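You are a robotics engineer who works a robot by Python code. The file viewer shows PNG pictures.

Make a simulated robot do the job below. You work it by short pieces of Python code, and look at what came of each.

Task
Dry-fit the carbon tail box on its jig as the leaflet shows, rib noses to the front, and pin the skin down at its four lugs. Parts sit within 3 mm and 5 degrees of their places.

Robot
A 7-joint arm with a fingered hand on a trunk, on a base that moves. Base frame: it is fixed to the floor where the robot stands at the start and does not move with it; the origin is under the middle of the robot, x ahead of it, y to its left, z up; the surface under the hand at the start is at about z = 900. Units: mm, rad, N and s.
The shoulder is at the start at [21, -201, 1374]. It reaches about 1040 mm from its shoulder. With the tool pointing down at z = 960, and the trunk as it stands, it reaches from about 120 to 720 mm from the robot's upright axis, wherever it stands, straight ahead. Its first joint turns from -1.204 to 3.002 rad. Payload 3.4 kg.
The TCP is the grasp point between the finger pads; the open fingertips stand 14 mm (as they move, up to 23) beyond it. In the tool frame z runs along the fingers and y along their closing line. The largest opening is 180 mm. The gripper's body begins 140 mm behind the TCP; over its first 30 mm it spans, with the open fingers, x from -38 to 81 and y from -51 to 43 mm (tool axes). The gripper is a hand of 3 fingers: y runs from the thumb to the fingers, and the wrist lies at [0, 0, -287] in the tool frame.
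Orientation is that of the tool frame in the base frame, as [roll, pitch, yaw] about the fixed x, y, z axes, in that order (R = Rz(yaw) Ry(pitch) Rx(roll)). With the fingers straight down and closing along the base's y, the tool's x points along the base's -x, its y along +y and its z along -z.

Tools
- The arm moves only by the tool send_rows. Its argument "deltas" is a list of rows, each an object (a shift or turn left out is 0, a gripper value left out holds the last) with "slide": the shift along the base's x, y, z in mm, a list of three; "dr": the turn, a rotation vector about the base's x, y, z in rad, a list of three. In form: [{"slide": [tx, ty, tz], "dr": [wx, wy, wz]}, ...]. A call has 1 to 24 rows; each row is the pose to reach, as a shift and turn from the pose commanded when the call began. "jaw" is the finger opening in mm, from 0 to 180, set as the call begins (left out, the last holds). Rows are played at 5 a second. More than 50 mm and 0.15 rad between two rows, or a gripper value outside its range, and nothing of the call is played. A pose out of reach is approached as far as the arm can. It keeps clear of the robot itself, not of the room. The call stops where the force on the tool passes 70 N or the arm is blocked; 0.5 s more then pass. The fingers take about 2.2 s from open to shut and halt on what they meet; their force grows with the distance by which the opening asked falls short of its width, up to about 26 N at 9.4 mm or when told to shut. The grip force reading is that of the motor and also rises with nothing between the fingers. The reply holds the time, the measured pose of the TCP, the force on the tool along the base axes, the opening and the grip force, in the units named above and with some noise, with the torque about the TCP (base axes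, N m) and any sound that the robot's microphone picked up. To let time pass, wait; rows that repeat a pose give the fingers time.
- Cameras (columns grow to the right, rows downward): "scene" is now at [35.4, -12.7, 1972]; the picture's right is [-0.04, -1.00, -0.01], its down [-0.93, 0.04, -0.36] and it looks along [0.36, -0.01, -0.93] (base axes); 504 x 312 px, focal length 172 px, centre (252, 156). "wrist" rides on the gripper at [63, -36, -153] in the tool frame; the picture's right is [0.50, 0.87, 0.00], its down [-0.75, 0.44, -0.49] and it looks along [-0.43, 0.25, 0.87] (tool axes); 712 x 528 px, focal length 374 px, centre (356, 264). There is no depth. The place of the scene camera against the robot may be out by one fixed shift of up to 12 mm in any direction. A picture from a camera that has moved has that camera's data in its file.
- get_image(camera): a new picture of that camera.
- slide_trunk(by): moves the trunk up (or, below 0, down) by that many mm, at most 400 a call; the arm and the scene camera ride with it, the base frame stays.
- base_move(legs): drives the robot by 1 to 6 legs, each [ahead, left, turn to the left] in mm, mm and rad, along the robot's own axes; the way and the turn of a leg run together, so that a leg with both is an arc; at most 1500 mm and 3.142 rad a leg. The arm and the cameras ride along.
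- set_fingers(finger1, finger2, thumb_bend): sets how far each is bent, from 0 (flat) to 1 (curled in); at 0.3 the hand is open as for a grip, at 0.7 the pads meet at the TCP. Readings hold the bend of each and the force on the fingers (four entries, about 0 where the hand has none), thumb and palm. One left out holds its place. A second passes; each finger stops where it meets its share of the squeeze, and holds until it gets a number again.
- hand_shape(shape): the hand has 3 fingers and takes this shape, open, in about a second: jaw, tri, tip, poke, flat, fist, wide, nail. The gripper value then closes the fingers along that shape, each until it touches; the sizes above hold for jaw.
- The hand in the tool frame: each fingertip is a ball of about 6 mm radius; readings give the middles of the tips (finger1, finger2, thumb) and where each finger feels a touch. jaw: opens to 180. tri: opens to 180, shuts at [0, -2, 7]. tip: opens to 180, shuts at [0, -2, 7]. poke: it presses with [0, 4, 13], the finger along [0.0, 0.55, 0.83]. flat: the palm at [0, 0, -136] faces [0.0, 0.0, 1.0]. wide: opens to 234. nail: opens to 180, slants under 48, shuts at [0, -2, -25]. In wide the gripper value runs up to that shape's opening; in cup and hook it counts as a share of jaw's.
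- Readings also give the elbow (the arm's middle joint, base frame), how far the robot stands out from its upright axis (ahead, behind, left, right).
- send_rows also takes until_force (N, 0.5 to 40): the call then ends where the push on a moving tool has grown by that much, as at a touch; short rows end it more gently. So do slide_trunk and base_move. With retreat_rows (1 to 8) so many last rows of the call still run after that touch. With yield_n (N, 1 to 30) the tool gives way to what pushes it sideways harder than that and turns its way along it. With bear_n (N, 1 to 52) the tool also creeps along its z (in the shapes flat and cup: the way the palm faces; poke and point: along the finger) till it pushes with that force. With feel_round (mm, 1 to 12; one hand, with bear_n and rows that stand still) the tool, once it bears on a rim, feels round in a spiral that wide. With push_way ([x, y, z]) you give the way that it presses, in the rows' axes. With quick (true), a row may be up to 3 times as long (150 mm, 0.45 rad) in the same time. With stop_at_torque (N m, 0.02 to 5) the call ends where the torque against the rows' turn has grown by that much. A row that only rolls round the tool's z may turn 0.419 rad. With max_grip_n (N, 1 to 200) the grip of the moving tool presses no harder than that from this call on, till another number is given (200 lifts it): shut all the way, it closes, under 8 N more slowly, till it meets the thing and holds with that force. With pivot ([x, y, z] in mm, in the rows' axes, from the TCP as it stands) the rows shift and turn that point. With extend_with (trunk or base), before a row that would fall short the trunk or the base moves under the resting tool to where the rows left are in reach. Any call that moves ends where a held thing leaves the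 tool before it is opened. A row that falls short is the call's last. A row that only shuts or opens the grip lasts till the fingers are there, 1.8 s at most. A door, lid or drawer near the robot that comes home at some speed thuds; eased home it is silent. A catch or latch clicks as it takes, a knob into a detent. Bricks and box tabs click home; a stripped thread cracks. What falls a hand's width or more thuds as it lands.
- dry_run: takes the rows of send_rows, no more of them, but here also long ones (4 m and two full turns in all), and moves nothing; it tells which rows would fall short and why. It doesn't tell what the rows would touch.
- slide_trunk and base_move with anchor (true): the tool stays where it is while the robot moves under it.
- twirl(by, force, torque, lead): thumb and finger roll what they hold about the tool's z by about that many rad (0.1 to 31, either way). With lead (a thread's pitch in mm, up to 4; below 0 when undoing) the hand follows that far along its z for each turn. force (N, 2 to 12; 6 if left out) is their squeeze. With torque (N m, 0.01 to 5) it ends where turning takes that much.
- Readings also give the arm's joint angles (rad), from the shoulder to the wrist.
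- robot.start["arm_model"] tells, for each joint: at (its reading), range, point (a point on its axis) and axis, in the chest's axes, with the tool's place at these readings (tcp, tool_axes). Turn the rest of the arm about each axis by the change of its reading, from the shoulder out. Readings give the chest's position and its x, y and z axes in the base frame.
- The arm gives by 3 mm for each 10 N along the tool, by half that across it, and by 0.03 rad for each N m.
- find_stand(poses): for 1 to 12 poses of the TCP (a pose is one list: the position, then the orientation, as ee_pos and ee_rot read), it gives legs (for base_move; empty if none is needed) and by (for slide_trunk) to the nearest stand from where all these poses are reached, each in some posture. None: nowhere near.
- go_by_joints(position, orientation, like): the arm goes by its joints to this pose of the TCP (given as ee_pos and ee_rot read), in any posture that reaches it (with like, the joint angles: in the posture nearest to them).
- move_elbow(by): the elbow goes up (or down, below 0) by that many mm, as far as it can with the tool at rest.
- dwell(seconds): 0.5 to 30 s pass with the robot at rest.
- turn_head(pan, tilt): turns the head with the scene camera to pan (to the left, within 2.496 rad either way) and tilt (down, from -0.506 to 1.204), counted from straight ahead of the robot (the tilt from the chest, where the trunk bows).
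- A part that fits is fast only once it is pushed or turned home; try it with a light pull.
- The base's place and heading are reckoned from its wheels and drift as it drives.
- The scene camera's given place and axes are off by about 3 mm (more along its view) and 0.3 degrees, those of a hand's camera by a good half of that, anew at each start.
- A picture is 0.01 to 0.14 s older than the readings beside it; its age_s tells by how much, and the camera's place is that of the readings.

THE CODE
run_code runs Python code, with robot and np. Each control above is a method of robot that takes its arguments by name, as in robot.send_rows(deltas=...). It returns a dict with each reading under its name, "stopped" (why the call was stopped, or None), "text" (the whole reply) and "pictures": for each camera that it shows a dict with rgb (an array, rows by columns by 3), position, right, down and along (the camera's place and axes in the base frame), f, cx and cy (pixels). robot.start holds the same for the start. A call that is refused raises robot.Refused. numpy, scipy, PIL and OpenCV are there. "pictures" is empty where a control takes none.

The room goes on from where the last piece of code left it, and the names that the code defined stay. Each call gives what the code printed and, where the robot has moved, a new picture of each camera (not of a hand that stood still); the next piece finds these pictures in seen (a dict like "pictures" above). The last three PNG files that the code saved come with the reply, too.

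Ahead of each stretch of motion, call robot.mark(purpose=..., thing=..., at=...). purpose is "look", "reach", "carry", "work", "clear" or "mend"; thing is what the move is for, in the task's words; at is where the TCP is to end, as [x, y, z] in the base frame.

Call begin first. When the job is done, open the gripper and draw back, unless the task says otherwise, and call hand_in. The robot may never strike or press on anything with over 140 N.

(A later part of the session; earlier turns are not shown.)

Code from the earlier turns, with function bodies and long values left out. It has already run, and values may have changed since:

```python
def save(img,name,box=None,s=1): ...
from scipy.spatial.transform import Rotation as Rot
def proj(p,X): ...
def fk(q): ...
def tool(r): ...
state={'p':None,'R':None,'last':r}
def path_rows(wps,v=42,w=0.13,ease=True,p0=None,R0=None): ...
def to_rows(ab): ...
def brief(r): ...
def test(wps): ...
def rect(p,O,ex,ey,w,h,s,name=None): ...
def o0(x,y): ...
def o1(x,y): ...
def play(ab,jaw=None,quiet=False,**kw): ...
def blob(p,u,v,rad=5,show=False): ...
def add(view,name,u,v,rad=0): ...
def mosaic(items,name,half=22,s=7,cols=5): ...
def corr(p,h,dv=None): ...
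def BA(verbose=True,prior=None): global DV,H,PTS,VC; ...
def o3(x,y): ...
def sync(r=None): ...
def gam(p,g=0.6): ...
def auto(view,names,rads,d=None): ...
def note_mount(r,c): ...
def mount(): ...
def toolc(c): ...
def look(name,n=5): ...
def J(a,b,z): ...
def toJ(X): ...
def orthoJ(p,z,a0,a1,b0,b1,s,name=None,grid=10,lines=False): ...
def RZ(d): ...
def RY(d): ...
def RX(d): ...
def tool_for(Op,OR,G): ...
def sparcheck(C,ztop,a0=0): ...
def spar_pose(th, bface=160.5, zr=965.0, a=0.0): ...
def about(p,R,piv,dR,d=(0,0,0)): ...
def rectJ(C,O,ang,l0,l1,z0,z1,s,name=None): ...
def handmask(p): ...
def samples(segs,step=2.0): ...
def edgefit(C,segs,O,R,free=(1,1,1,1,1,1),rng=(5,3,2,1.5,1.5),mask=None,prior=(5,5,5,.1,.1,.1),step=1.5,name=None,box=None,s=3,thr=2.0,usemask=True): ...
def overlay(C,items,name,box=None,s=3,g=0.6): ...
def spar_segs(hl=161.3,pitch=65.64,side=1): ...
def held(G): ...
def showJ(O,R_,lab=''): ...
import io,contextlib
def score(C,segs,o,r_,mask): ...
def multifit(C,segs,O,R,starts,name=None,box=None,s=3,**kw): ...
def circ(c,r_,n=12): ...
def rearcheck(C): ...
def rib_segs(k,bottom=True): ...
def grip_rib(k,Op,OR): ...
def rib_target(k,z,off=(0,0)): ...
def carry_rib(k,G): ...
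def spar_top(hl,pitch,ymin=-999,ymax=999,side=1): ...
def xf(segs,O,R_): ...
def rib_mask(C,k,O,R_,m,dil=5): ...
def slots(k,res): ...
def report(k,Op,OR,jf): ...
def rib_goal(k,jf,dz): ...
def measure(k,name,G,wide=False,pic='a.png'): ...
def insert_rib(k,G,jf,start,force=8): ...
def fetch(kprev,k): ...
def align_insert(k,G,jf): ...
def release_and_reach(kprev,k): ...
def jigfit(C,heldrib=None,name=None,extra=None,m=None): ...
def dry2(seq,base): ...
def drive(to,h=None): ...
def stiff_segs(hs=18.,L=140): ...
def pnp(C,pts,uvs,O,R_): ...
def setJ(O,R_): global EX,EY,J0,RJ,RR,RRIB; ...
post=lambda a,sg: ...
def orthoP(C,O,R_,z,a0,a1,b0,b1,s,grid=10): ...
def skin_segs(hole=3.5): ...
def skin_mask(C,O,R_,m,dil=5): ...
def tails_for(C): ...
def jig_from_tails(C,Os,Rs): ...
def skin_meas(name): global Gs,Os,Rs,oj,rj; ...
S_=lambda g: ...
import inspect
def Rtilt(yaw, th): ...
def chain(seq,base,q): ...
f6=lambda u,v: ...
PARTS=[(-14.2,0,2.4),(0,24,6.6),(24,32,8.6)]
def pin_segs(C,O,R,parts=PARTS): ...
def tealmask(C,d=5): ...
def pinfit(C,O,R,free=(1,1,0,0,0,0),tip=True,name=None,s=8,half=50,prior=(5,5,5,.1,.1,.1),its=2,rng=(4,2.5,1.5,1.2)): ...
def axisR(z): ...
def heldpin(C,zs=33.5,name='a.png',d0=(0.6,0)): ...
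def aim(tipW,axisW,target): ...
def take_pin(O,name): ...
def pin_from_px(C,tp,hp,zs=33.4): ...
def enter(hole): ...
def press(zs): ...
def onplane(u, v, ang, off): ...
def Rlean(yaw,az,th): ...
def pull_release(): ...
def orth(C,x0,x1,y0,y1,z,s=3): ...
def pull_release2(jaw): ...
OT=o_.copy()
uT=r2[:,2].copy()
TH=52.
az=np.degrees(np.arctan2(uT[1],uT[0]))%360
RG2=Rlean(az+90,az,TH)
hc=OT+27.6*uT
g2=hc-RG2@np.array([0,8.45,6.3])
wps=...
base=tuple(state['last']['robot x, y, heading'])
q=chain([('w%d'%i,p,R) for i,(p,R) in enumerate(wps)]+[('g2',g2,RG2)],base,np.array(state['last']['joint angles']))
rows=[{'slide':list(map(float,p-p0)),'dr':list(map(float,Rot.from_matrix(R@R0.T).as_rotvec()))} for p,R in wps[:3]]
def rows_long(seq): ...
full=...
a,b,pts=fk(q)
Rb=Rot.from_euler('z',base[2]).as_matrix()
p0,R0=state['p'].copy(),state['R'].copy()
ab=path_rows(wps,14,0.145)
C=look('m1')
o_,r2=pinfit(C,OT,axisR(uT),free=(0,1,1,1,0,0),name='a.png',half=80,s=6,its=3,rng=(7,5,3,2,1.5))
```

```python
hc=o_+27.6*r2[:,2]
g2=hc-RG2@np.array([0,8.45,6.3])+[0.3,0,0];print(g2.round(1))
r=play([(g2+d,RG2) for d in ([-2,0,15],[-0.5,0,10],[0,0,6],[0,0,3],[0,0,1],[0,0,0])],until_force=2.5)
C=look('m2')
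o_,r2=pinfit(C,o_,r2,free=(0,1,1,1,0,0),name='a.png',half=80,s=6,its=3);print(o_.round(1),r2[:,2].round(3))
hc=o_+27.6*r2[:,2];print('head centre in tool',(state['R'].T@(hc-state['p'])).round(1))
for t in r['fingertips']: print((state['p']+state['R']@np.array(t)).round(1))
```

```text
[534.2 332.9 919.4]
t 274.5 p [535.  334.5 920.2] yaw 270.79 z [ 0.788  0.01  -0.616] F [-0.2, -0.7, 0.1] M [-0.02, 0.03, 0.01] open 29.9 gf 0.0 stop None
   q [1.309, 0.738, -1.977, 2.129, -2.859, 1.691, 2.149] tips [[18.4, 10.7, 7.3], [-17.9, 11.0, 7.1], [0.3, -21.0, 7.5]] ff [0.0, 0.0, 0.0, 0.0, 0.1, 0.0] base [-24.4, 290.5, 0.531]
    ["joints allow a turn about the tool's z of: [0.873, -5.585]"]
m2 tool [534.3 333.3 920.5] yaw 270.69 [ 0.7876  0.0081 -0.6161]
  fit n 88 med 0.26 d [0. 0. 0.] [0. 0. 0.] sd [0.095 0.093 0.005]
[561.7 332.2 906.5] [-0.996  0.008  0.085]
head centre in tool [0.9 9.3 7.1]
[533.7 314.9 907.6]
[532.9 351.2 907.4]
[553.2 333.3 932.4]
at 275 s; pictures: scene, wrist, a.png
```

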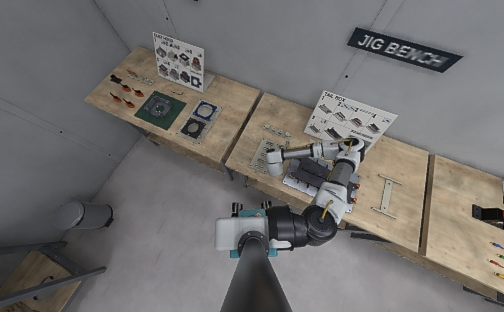

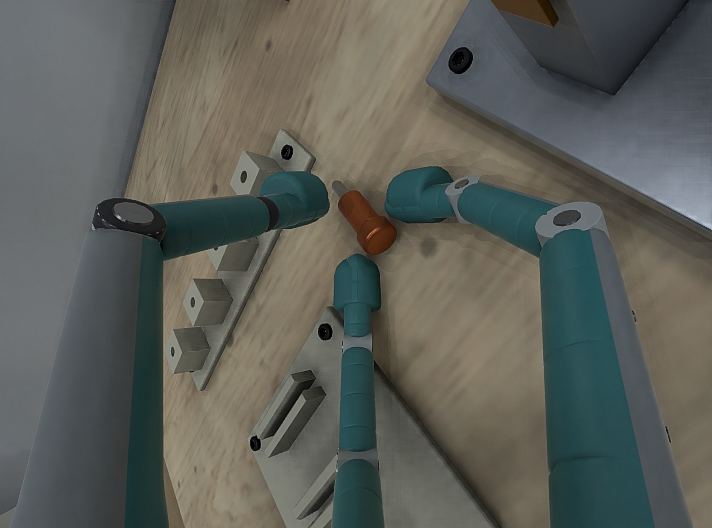

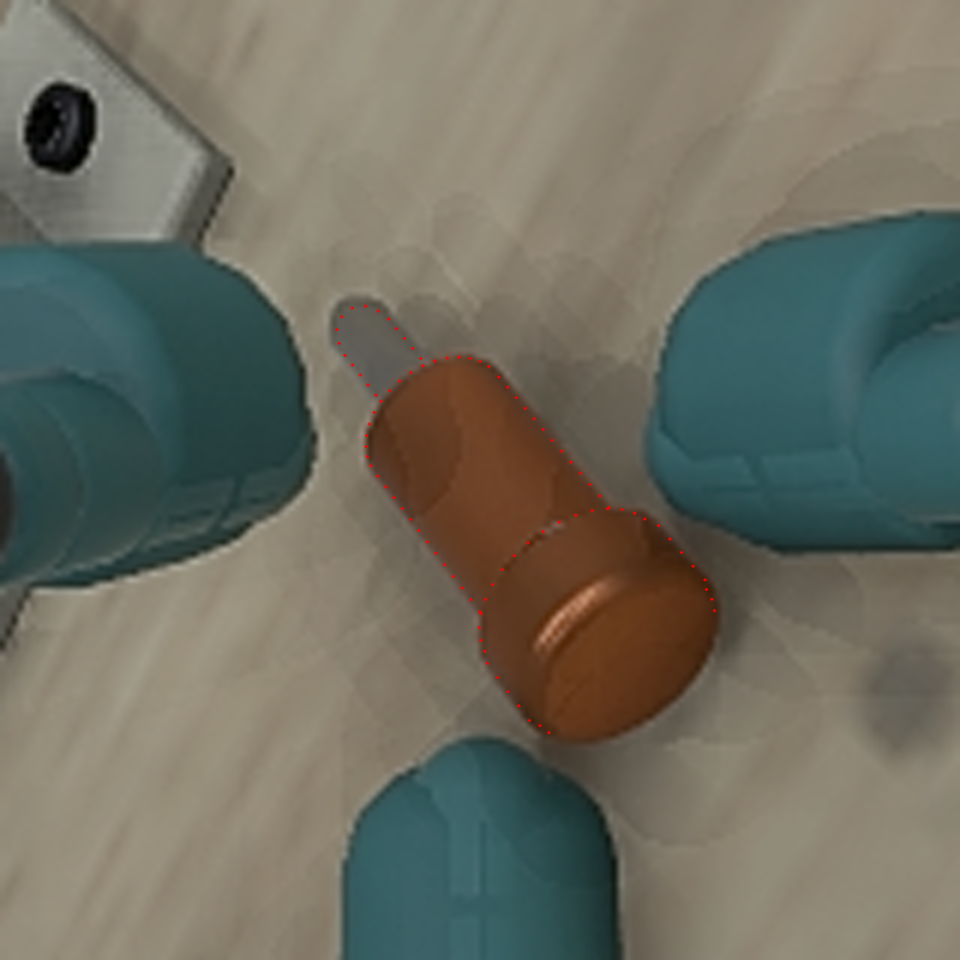

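```python
p0,R0=state['p'].copy(),state['R'].copy()
r=play([(p0+[0,-0.4,-0.8],R0),(p0+[0,-0.7,-2.1],R0)],jaw=24,until_force=2)
C=look('m3')
o_,r2=pinfit(C,o_,r2,free=(0,1,1,1,0,0),its=2);hc=o_+27.6*r2[:,2];e=state['R'].T@(hc-state['p']);print('head centre in tool',e.round(1))
for t in r['fingertips']: print((state['p']+state['R']@np.array(t)).round(1))
if abs(e[0])<2 and abs(r2[:,2]@(state['R']@(e-[0,8.45,6.3])))<2.5:
    r=robot.set_fingers(finger1=0.70,finger2=0.70,thumb_bend=0.72);state['last']=r;brief(r);print(r['bend'])
    C=look('m4')
    o_,r2=pinfit(C,o_,r2,free=(0,1,1,1,1,0),name='a.png',half=80,s=6,its=3);print(o_.round(1),r2[:,2].round(3))
    hc=o_+27.6*r2[:,2];print('head centre in tool',(state['R'].T@(hc-state['p'])).round(1))
```

```text
t 275.8 p [535.2 333.5 918.3] yaw 270.79 z [ 0.788  0.009 -0.616] F [-0.3, -1.1, 1.1] M [-0.01, -0.01, 0.01] open 24.7 gf 0.2 stop None
   q [1.311, 0.737, -1.986, 2.128, -2.861, 1.691, 2.157] tips [[17.2, 9.3, 6.8], [-15.6, 9.2, 6.4], [0.0, -18.7, 7.9]] ff [0.6, 0.8, 0.0, 0.0, 0.0, 0.0] base [-24.3, 290.6, 0.531]
    ['touch: [[15.2, 13.3, 14.6], [-13.8, 11.7, 14.9], -]', "joints allow a turn about the tool's z of: [0.873, -5.585]"]
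m3 tool [534.3 333.  919.3] yaw 270.7 [ 0.7888  0.0078 -0.6146]
  fit n 84 med 0.32 d [ 0.   -0.03  0.01] [-0.07  0.    0.  ] sd [0.085 0.096 0.005]
head centre in tool [-0.6  7.2  8.1]
[534.2 315.7 907.8]
[533.6 348.5 908. ]
[552.1 333.2 929.2]
t 277.2 p [537.4 331.9 922.3] yaw 270.33 z [ 0.795  0.006 -0.607] F [3.8, -2.0, 11.2] M [-0.02, -0.12, 0.0] open 0.1 gf 8.4 stop None
   q [1.314, 0.735, -1.984, 2.126, -2.864, 1.698, 2.159] tips [[10.8, 5.0, 11.3], [-14.7, 6.5, 10.1], [0.6, -0.6, 5.5]] ff [3.3, 1.7, 0.0, 0.1, 12.1, 0.0] base [-24.3, 290.5, 0.531]
    ['mean force: [0.32, -0.75, 4.54]', 'touch: [[8.1, 6.5, 9.8], [-8.5, 9.0, 9.2], [-0.1, 0.4, 8.7]]']
[0.67, 0.66, 0.72]
m4 tool [536.2 332.4 922.1] yaw 270.49 [ 0.7952  0.0065 -0.6063]
  fit n 20 med 0.29 d [0.   0.02 0.04] [0.09 0.13 0.  ] sd [0.118 0.24  0.01  0.017]
[563.6 331.2 906.3] [-0.995  0.056  0.081]
head centre in tool [-0.3 10.8  8.2]
at 277 s; pictures: scene, wrist, a.png
```

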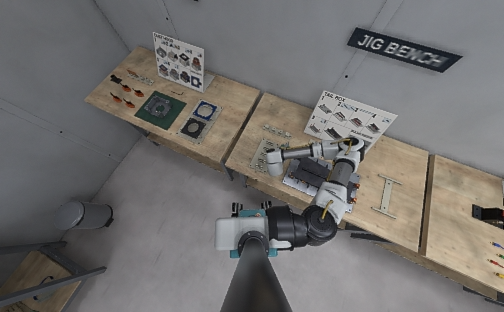

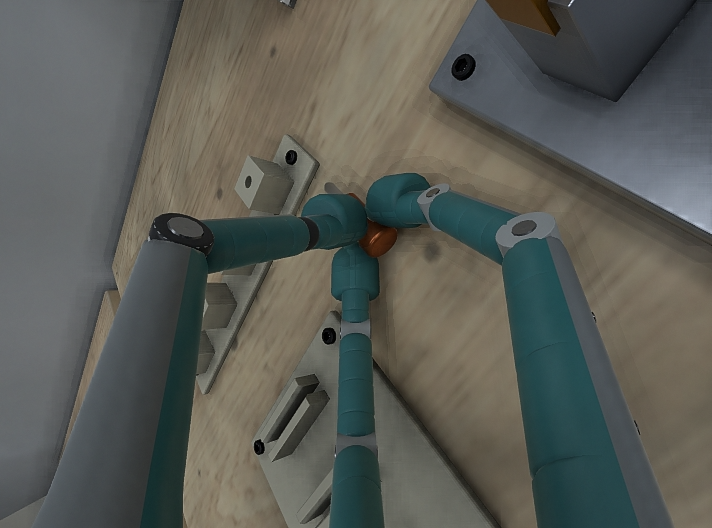

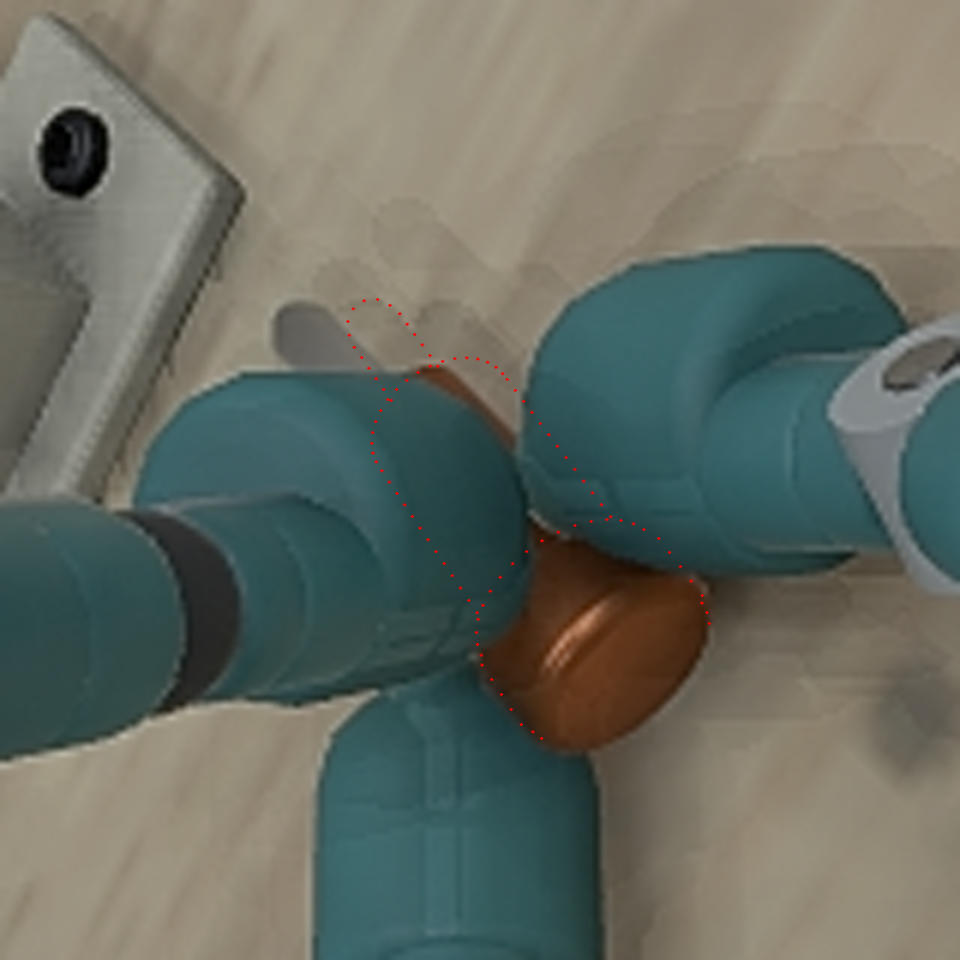

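```python
r=robot.dwell(seconds=0.5);state['last']=r;brief(r);print(r['bend'])
C=look('m5')
save(gam(C,0.6)['rgb'],'a.png',(300,160,420,280),8)
```

```text
t 277.7 p [537.4 331.9 922.5] yaw 270.39 z [ 0.796  0.005 -0.605] F [4.5, -1.3, 10.5] M [0.01, -0.1, -0.02] open 0.1 gf 8.5 stop None
   q [1.312, 0.735, -1.984, 2.126, -2.866, 1.7, 2.159] tips [[10.8, 5.0, 11.3], [-12.8, 5.7, 8.9], [0.6, -0.6, 5.5]] ff [3.3, 1.6, 0.1, 0.0, 11.9, 0.0] base [-24.4, 290.5, 0.531]
    ['mean force: [3.09, -1.13, 10.31]', 'touch: [[7.0, 6.7, 10.0], [-8.4, 8.4, 7.8], [0.0, 0.4, 8.5]]']
[0.67, 0.66, 0.72]
m5 tool [536.3 332.4 922.4] yaw 270.47 [ 0.7961  0.0064 -0.6051]
at 278 s; pictures: scene, wrist, a.png
```

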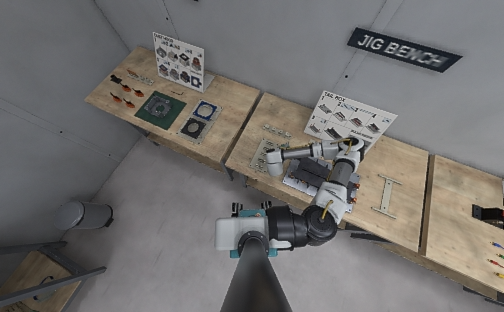

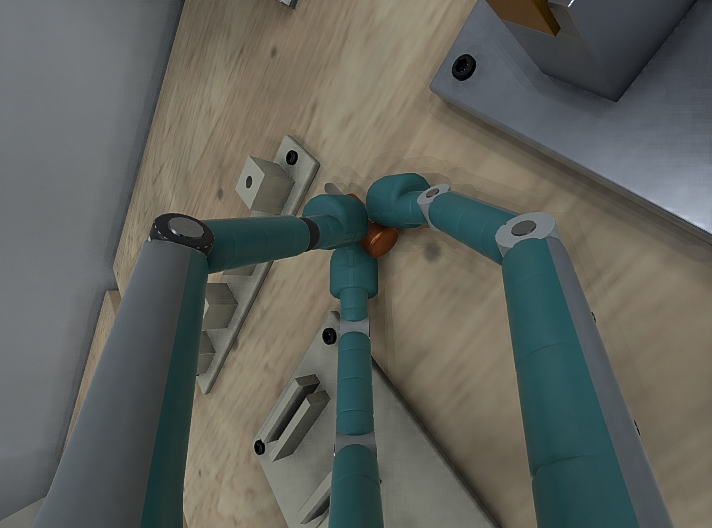

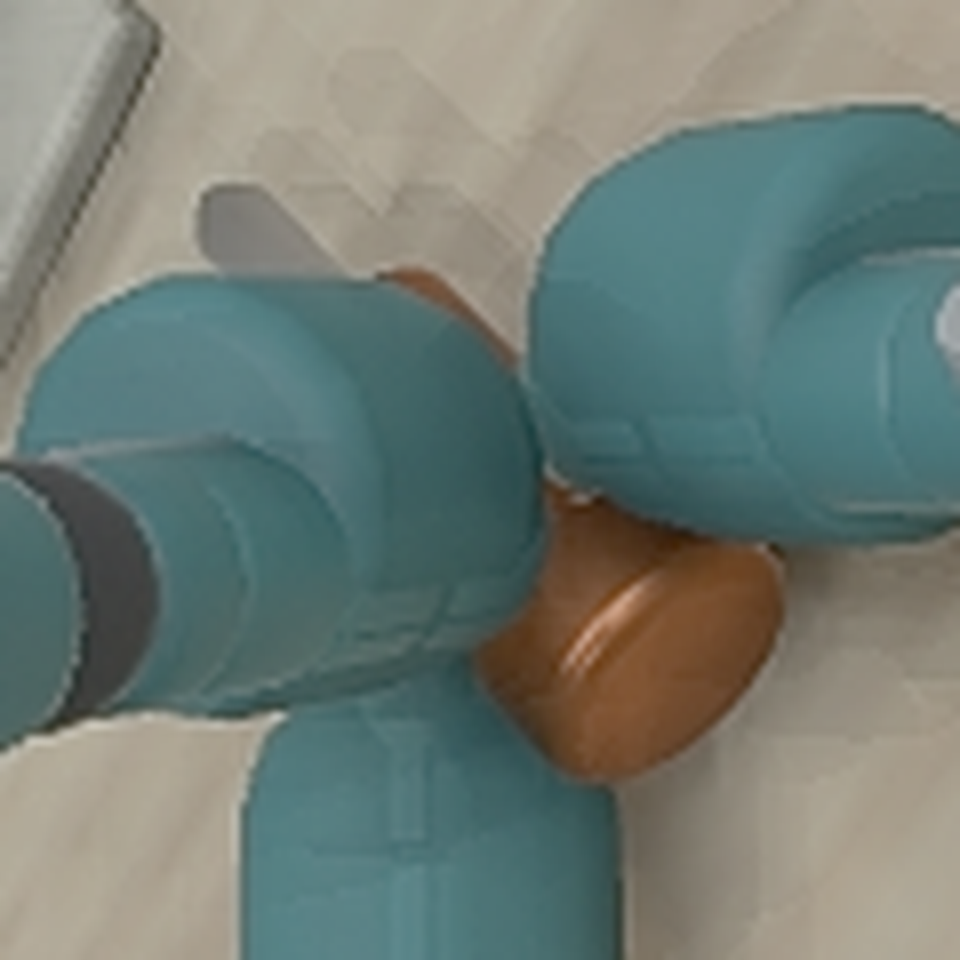

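```python
robot.mark(purpose='mend',thing='pin',at=[float(x) for x in g2])
r=robot.set_fingers(finger1=0.635,finger2=0.635,thumb_bend=0.63);state['last']=r;brief(r);print(r['bend'])
C=look('m6')
best=None
for a in (0,6,12):
    u_=RZ(a)@np.array([-0.996,0.008,0.085]);O_=np.array([534.5,332.5,910.])-27.6*u_
    oo,rr=pinfit(C,O_,axisR(u_),free=(0,1,1,1,0,0),its=3,rng=(7,5,3,2,1.5));sc=score(C,pin_segs(C,oo,rr),oo,rr,tealmask(C));print(a,oo.round(1),rr[:,2].round(3),sc)
    if best is None or sc>best[0]: best=(sc,oo,rr)
o_,r2=pinfit(C,best[1],best[2],free=(0,1,1,1,0,0),name='a.png',half=80,s=6)
hc=o_+27.6*r2[:,2];print('head centre',hc.round(1),'in tool',(state['R'].T@(hc-state['p'])).round(1))
for t in r['fingertips']: print((state['p']+state['R']@np.array(t)).round(1))
```

```text
t 278.9 p [535.  332.6 919.6] yaw 270.56 z [ 0.793  0.008 -0.609] F [-0.9, -0.4, 7.5] M [-0.01, -0.07, 0.02] open 18.2 gf 3.0 stop None
   q [1.311, 0.733, -1.986, 2.128, -2.862, 1.698, 2.159] tips [[15.3, 8.1, 12.1], [-20.3, 9.7, 9.8], [0.1, -20.5, 6.9]] ff [3.4, 4.0, 0.0, 0.0, 0.0, 0.0] base [-24.3, 290.6, 0.531]
    ['mean force: [0.18, -0.4, 6.25]', 'touch: [[13.2, 11.5, 18.7], [-17.3, 13.7, 17.6], -]']
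[0.64, 0.63, 0.64]
m6 tool [532.8 334.4 921.5] yaw 270.52 [ 0.792   0.007  -0.6104]
  fit n 81 med 0.19 d [ 0. -0. -0.] [-0.  0.  0.] sd [0.075 0.094 0.004]
0 [564.4 334.9 907.4] [-0.996  0.008  0.085] 12.06438749367304
  fit n 80 med 0.19 d [ 0. -0. -0.] [0. 0. 0.] sd [0.074 0.094 0.004]
6 [564.4 334.9 907.4] [-0.996  0.008  0.085] 12.062021499780561
  fit n 78 med 0.18 d [ 0.  0. -0.] [0. 0. 0.] sd [0.075 0.094 0.004]
12 [564.5 334.9 907.4] [-0.996  0.007  0.087] 11.99167855220435
  fit n 81 med 0.19 d [ 0.  0. -0.] [0. 0. 0.] sd [0.075 0.094 0.004]
head centre [536.9 335.1 909.8] in tool [-0.7  6.8 10.4]
[537.6 319.1 907.8]
[534.5 354.7 907.9]
[550.8 334.4 933.6]
at 279 s; pictures: scene, wrist, a.png
```

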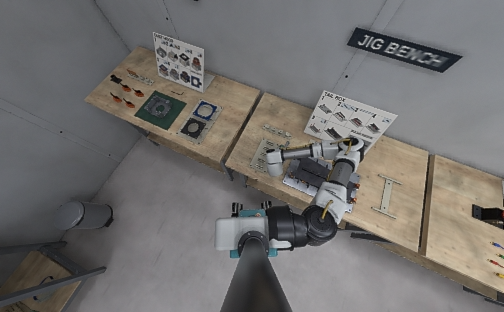

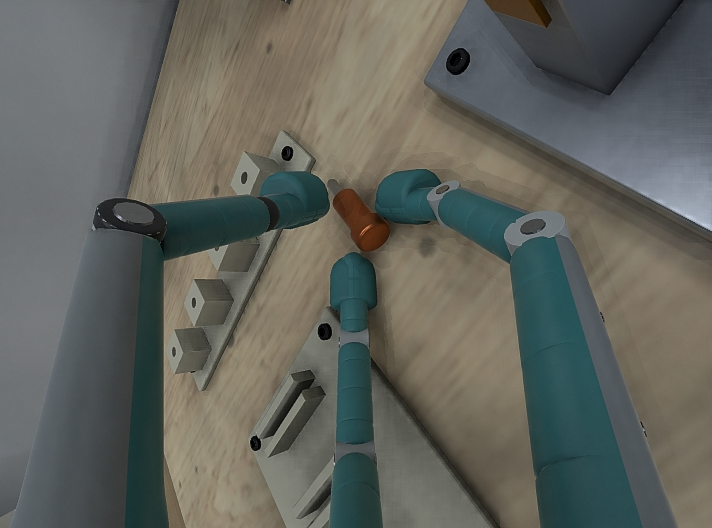

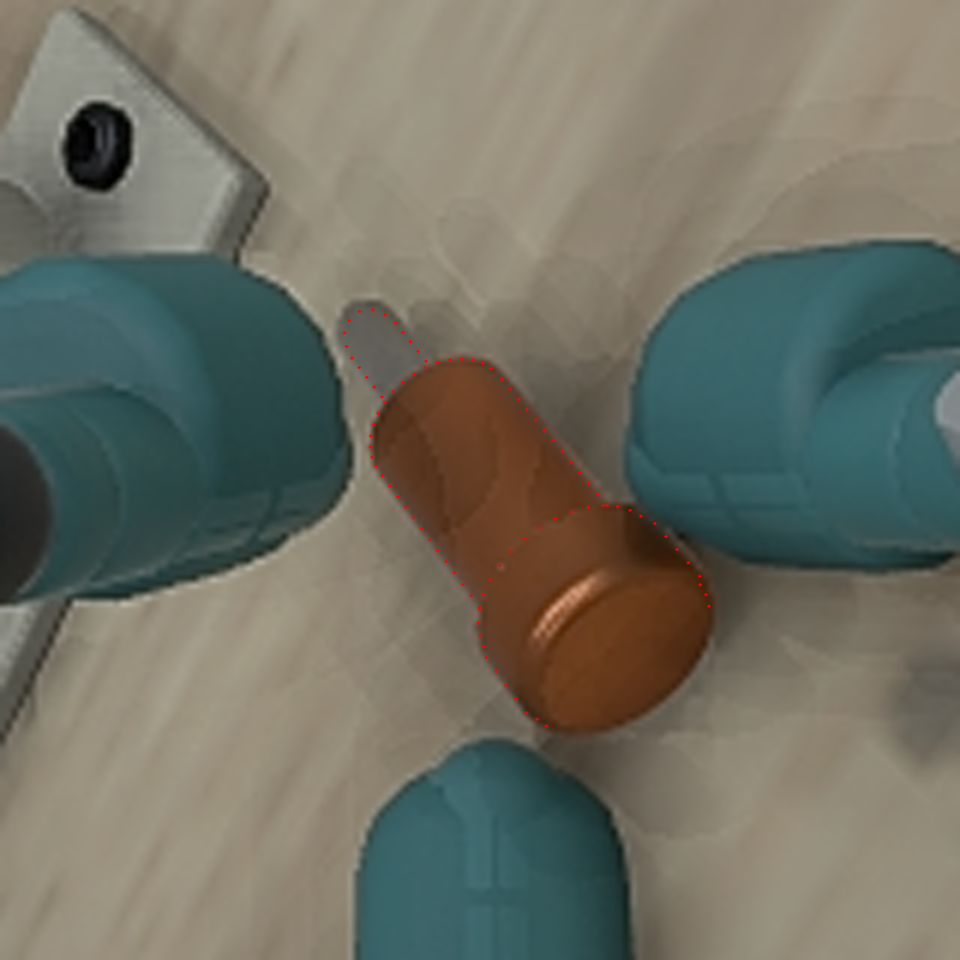

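```python
p0,R0=state['p'].copy(),state['R'].copy()
r=play([(p0+[0,0,2],R0),(p0+[0,0,4],R0),(p0+[0,0,4],R0)],jaw=25,max_grip_n=12)
C=look('m7')
uT=np.array([-0.996,0.008,0.085])
o_,r2=pinfit(C,np.array([564.,334.5,906.6]),axisR(uT),free=(0,1,1,1,0,0),name='a.png',half=80,s=6,its=3,rng=(7,5,3,2,1.5))
hc=o_+27.6*r2[:,2];print(o_.round(1),r2[:,2].round(3),'head centre',hc.round(1),'in tool',(state['R'].T@(hc-state['p'])).round(1))
for t in r['fingertips']: print((state['p']+state['R']@np.array(t)).round(1))
```

```text
t 280.2 p [535.2 332.4 921.5] yaw 270.56 z [ 0.789  0.007 -0.614] F [-0.3, 0.6, 0.4] M [-0.01, -0.04, 0.0] open 23.1 gf 0.1 stop None
   q [1.314, 0.738, -1.983, 2.133, -2.857, 1.696, 2.155] tips [[18.0, 10.3, 10.8], [-22.0, 10.9, 8.8], [0.1, -20.5, 6.9]] ff [0.1, 0.0, 0.0, 0.0, 0.1, 0.1] base [-24.3, 290.5, 0.531]
    ["joints allow a turn about the tool's z of: [0.873, -5.585]"]
m7 tool [534.4 333.1 922.8] yaw 270.62 [ 0.7895  0.0071 -0.6137]
  fit n 86 med 0.27 d [0. 0. 0.] [0. 0. 0.] sd [0.082 0.091 0.004]
[566.5 334.2 906.4] [-0.996 -0.002  0.085] head centre [539.  334.2 908.7] in tool [-1.1  8.3 12.2]
[536.8 315.1 908.1]
[534.5 355.  908.8]
[552.5 333.2 934.8]
at 280 s; pictures: scene, wrist, a.png
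```

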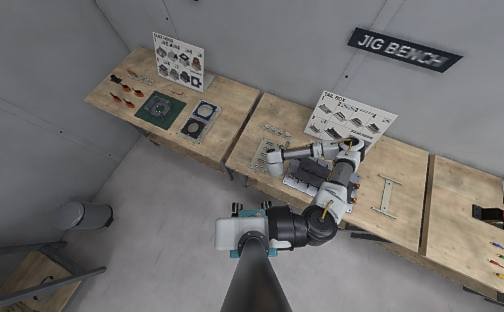

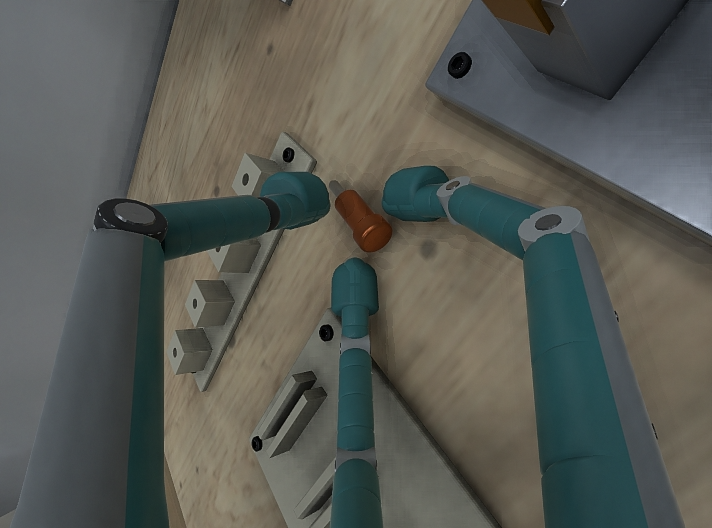

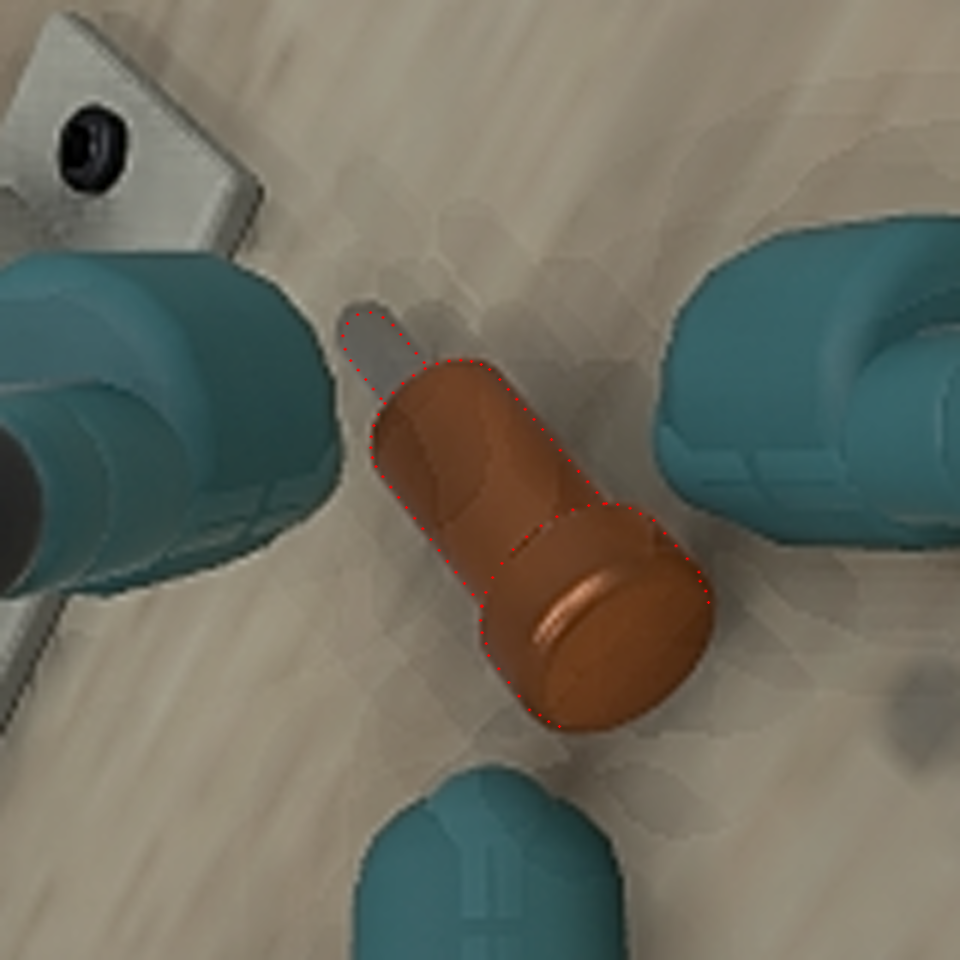

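```python
r=robot.set_fingers(finger1=0.72,finger2=0.72);state['last']=r;brief(r);print(r['bend'])
C=look('m8')
o_,r2=pinfit(C,o_,r2,free=(0,1,1,1,0,0),name='a.png',half=80,s=6,its=3,rng=(7,5,3,2,1.5))
hc=o_+27.6*r2[:,2];print(o_.round(1),r2[:,2].round(3),'head centre',hc.round(1),'in tool',(state['R'].T@(hc-state['p'])).round(1))
for t in r['fingertips']: print((state['p']+state['R']@np.array(t)).round(1))
```

```text
t 281.3 p [535.1 332.5 921.4] yaw 270.56 z [ 0.789  0.007 -0.614] F [0.8, 0.1, 0.0] M [0.02, -0.03, -0.01] open 10.1 gf 3.7 stop None
   q [1.314, 0.738, -1.983, 2.133, -2.859, 1.696, 2.155] tips [[10.6, 3.9, 6.6], [-14.1, 6.2, 6.7], [-0.5, -18.8, 7.7]] ff [4.1, 4.1, 0.2, 0.1, 0.0, 0.0] base [-24.4, 290.6, 0.531]
    ['mean force: [-0.01, -0.03, 0.07]', 'touch: [[6.1, 4.3, 7.7], [-9.6, 6.0, 8.2], -]']
[0.68, 0.66, 0.64]
m8 tool [534.3 333.2 922.7] yaw 270.62 [ 0.7894  0.0071 -0.6138]
  fit n 49 med 0.24 d [ 0. -0.  0.] [-0.  0.  0.] sd [0.08  0.126 0.006]
[568.8 335.7 906.2] [-0.994  0.065  0.085] head centre [541.3 337.5 908.5] in tool [-4.3  6.8 14.2]
[537.3 322.6 915.6]
[535.7 347.3 913.6]
[551.9 333.9 932.8]
at 281 s; pictures: scene, wrist, a.png
```

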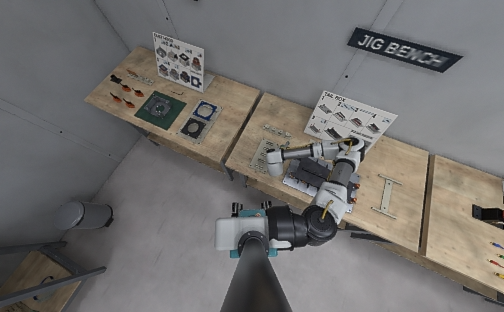

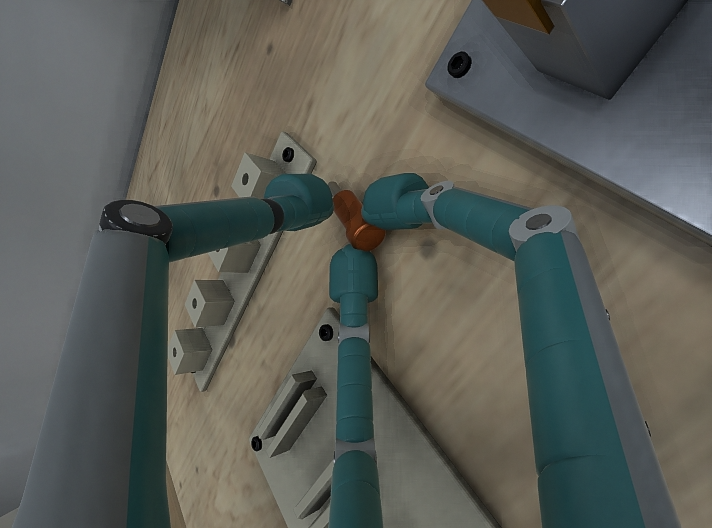

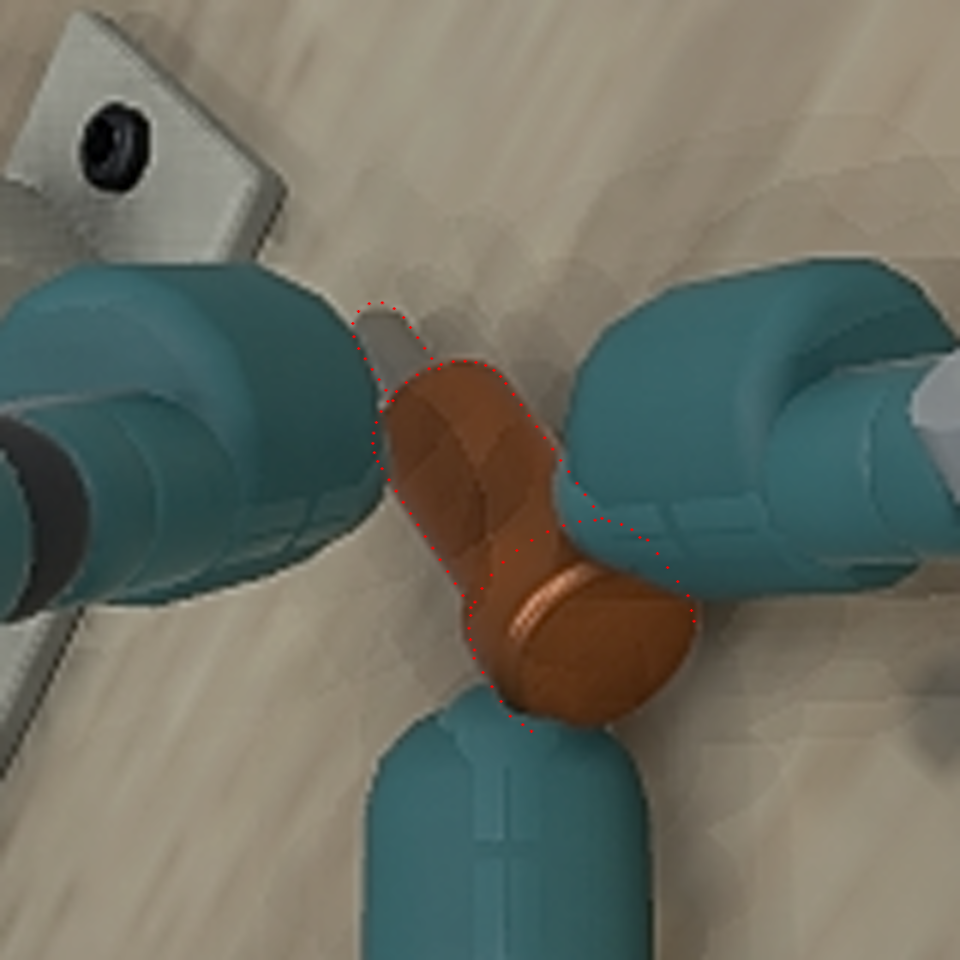

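```python
p0,R0=state['p'].copy(),state['R'].copy()
robot.mark(purpose='carry',thing='pin',at=[367.,222.,1010.])
r=play([(p0+[0,0,z],R0) for z in (2,5,8.5,12)])
C=look('m9')
save(gam(C,0.6)['rgb'],'a.png',(300,160,420,280),8)
```

```text
t 282.6 p [534.  331.8 934.8] yaw 270.56 z [ 0.789  0.007 -0.614] F [-1.1, 0.6, -0.5] M [-0.04, 0.01, -0.02] open 10.8 gf 4.0 stop None
   q [1.332, 0.75, -1.972, 2.157, -2.84, 1.709, 2.142] tips [[10.6, 3.9, 6.6], [-14.1, 6.2, 6.7], [-0.5, -18.8, 7.7]] ff [3.9, 4.0, 0.0, 0.0, 0.0, 0.1] base [-24.4, 290.5, 0.531]
    ['touch: [[7.2, 5.0, 7.6], [-10.0, 6.3, 8.1], -]', "joints allow a turn about the tool's z of: [0.873, -5.585]"]
m9 tool [535.8 332.1 933.8] yaw 270.61 [ 0.788   0.0067 -0.6157]
at 283 s; pictures: scene, wrist, a.png
```

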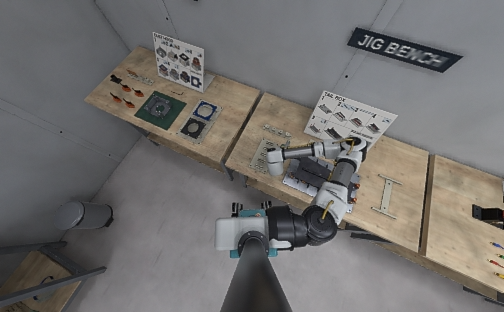

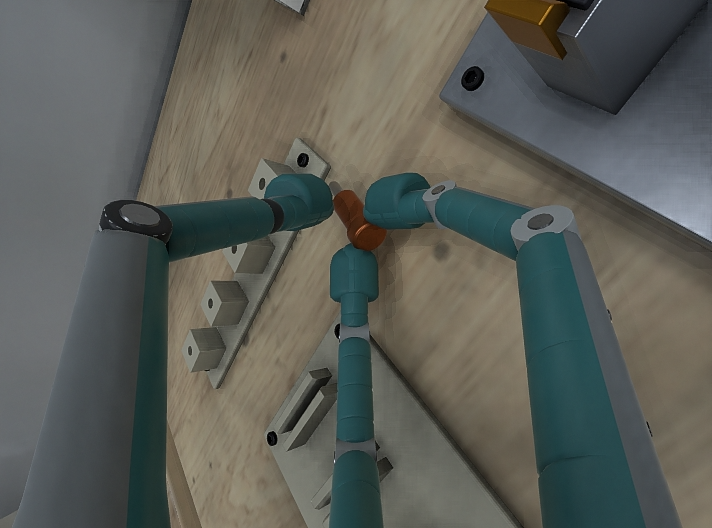

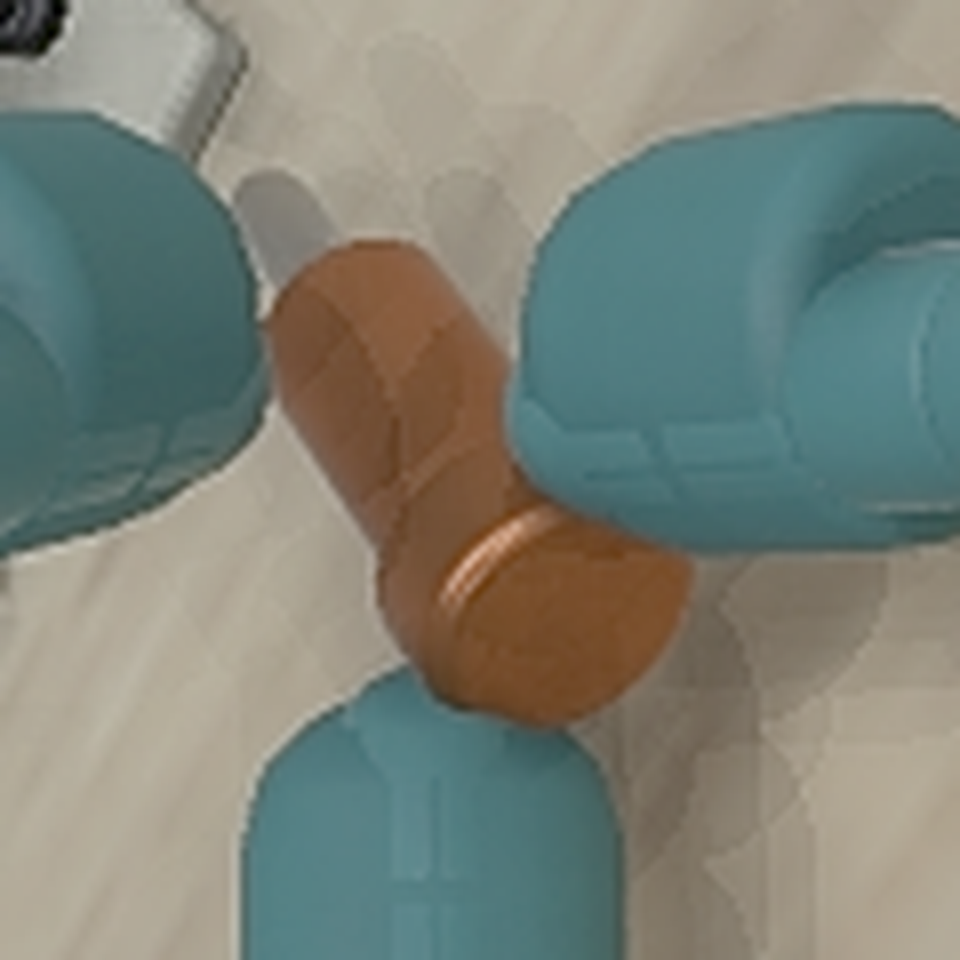

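```python
PARTS[:]=[(-15.3,0,2.75),(0,23.3,6.6),(23.3,31.8,8.55)]
src=inspect.getsource(pin_segs).replace('-14.2','-15.3').replace('ce+2.4*','ce+2.75*');exec(src)
C=look('m9',10)
p,R=state['p'],state['R'];c=R.T@(C['position']-p)
res=[]
for dz in (4,6,8,10,12):
    h0=np.array([-4.3,6.8,14.2]);d=(h0-c)/np.linalg.norm(h0-c);h=h0+d*(dz-14.2)/d[2]
    u_=R@np.array([0,0.45,-0.89]);O_=p+R@h-27.6*u_
    # frame with z = pin axis; depth along the ray is held by a tight prior
    m=tealmask(C,3);Rr=axisR(u_)
    for it in range(4):
        sg=pin_segs(C,O_,Rr)
        hc=O_+27.6*Rr[:,2];dr=(hc-C['position']);dr/=np.linalg.norm(dr);Rc=axisR(dr)
        sg2=[(tuple(Rc.T@(O_+Rr@np.array(a)-hc)),tuple(Rc.T@(O_+Rr@np.array(b)-hc))) for a,b in sg]
        with contextlib.redirect_stdout(io.StringIO()) as bb:
            h2,Rc2=edgefit(C,sg2,hc,Rc,free=(1,1,0,1,1,1),mask=m,prior=(5,5,5,.15,.15,.15),rng=(4,2.5,1.5) if it==0 else (1.5,1.2),step=1.0)
        dR=Rc2@Rc.T;Rr=axisR(dR@Rr[:,2]);O_=h2-27.6*Rr[:,2]
    ut=R.T@Rr[:,2];sc=score(C,pin_segs(C,O_,Rr),O_,Rr,m)
    print(dz,bb.getvalue()[:28],'head',(R.T@(h2-p)).round(1),'axis',ut.round(3),'ang',np.degrees(np.arctan2(ut[1],-ut[2])).round(1),'tip',(R.T@(O_-18*Rr[:,2]-p)).round(1),'score',round(sc,2))
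    res.append((O_,Rr))
overlay(C,[(pin_segs(C,*res[2]),*res[2])],'a.png',(310,165,410,265),9,g=0.7)
```

```text
m9 tool [535.8 332.1 933.8] yaw 270.61 [ 0.788   0.0067 -0.6157]
4   fit n 63 med 0.08 d [0. 0. head [0.5 4.1 4.3] axis [-0.003  0.452 -0.892] ang 26.9 tip [  0.7 -16.5  45. ] score 13.71
6   fit n 63 med 0.1 d [0. 0.  head [-0.2  4.5  6.3] axis [-0.006  0.458 -0.889] ang 27.2 tip [  0.1 -16.3  46.9] score 13.6
8   fit n 65 med 0.2 d [ 0. -0 head [-1.   4.9  8.4] axis [-0.012  0.463 -0.886] ang 27.6 tip [ -0.4 -16.2  48.8] score 13.53
10   fit n 65 med 0.24 d [-0. - head [-1.8  5.3 10.4] axis [-0.019  0.467 -0.884] ang 27.9 tip [ -0.9 -16.   50.7] score 13.43
12   fit n 64 med 0.26 d [ 0. - head [-2.6  5.6 12.4] axis [-0.026  0.472 -0.881] ang 28.2 tip [ -1.4 -15.9  52.6] score 13.32
at 283 s; pictures: a.png
```

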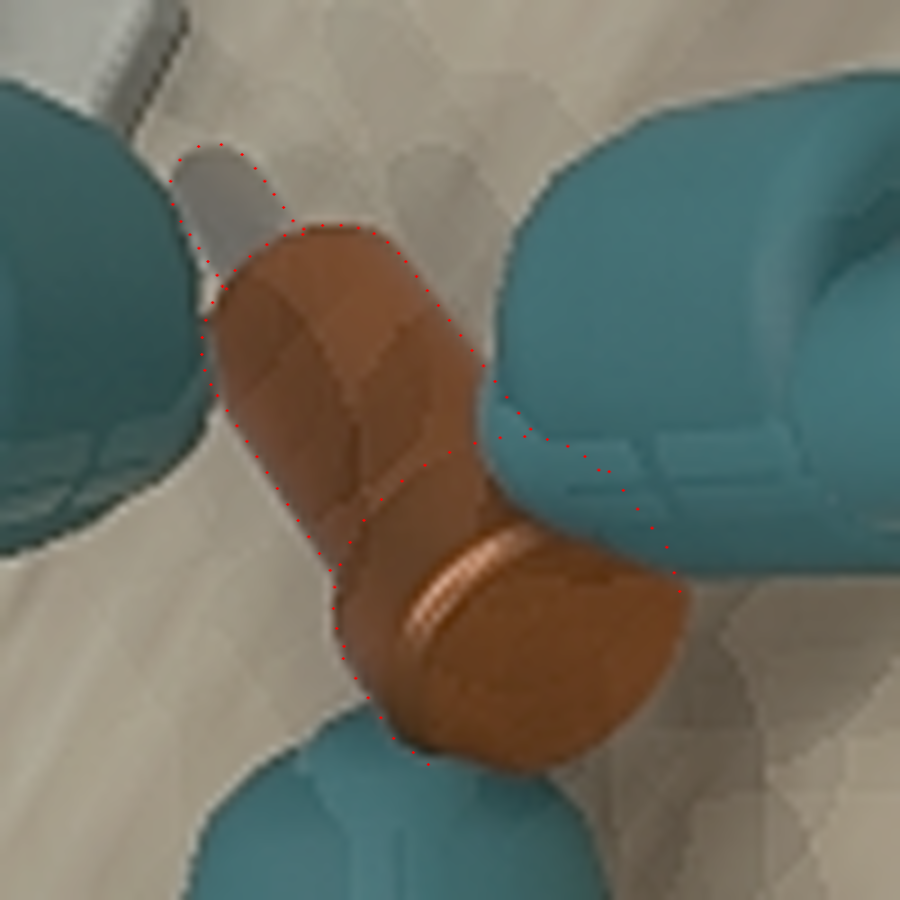

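```python
Gt=np.array([-0.6,-16.2,49.2]);Ga=np.array([-0.012,0.463,-0.886]);Ga/=np.linalg.norm(Ga)
def upright(yaw,tip):
    R_=Rlean(yaw,yaw+90,27.5);ax=R_@Ga;c=np.cross(ax,[0,0,1.]);n=np.linalg.norm(c)
    R_=Rot.from_rotvec(c/n*np.arctan2(n,ax[2])).as_matrix()@R_
    return np.array(tip)-R_@Gt,R_
NLh=np.array([367.4,222.4,968.])
ph,Rh=upright(268,NLh+[0,0,20]);print(ph.round(1),(Rh@Ga).round(3))
p0,R0=state['p'].copy(),state['R'].copy()
wps=[(p0+[-10,2,35],Rlean(270,180,46)),(np.array([470,325,1020.]),Rlean(270,180,18)),(np.array([405,270,1052.]),Rlean(269,0,14)),(ph,Rh)]
print(robot.dry_run(deltas=rows_long(wps+[(ph-[0,0,30],Rh)]))['text'].split('\n')[0])
ab=path_rows(wps,24,0.10);print(len(ab))
r=play(ab)
C=look('n1')
save(gam(C,0.6)['rgb'],'a.png',(280,130,420,270),7)
print(proj(C,NLh),proj(C,state['p']+state['R']@Gt))
```

```text
[ 375.8  220.9 1039.1] [-0. -0.  1.]
every row is in reach
17
t 286.6 p [ 374.5  222.3 1038.8] yaw 268.1 z [-0.459  0.022 -0.888] F [0.4, 0.4, -0.5] M [0.03, 0.0, -0.02] open 10.6 gf 4.0 stop None
   q [1.445, 1.29, -1.714, 1.923, -1.253, 1.513, 1.152] tips [[10.6, 3.9, 6.6], [-14.1, 6.2, 6.7], [-0.5, -18.8, 7.7]] ff [3.8, 3.9, 0.0, 0.1, 0.0, 0.0] base [-24.4, 290.5, 0.531]
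    ['touch: [[7.4, 4.4, 7.9], [-9.1, 6.4, 8.4], -]', "joints allow a turn about the tool's z of: [1.92, -4.014]"]
n1 tool [ 374.6  221.9 1038. ] yaw 268.04 [-0.4603  0.0218 -0.8875]
[319.52643775 165.71500863] [331.93590378 183.57810327]
at 287 s; pictures: scene, wrist, a.png
```

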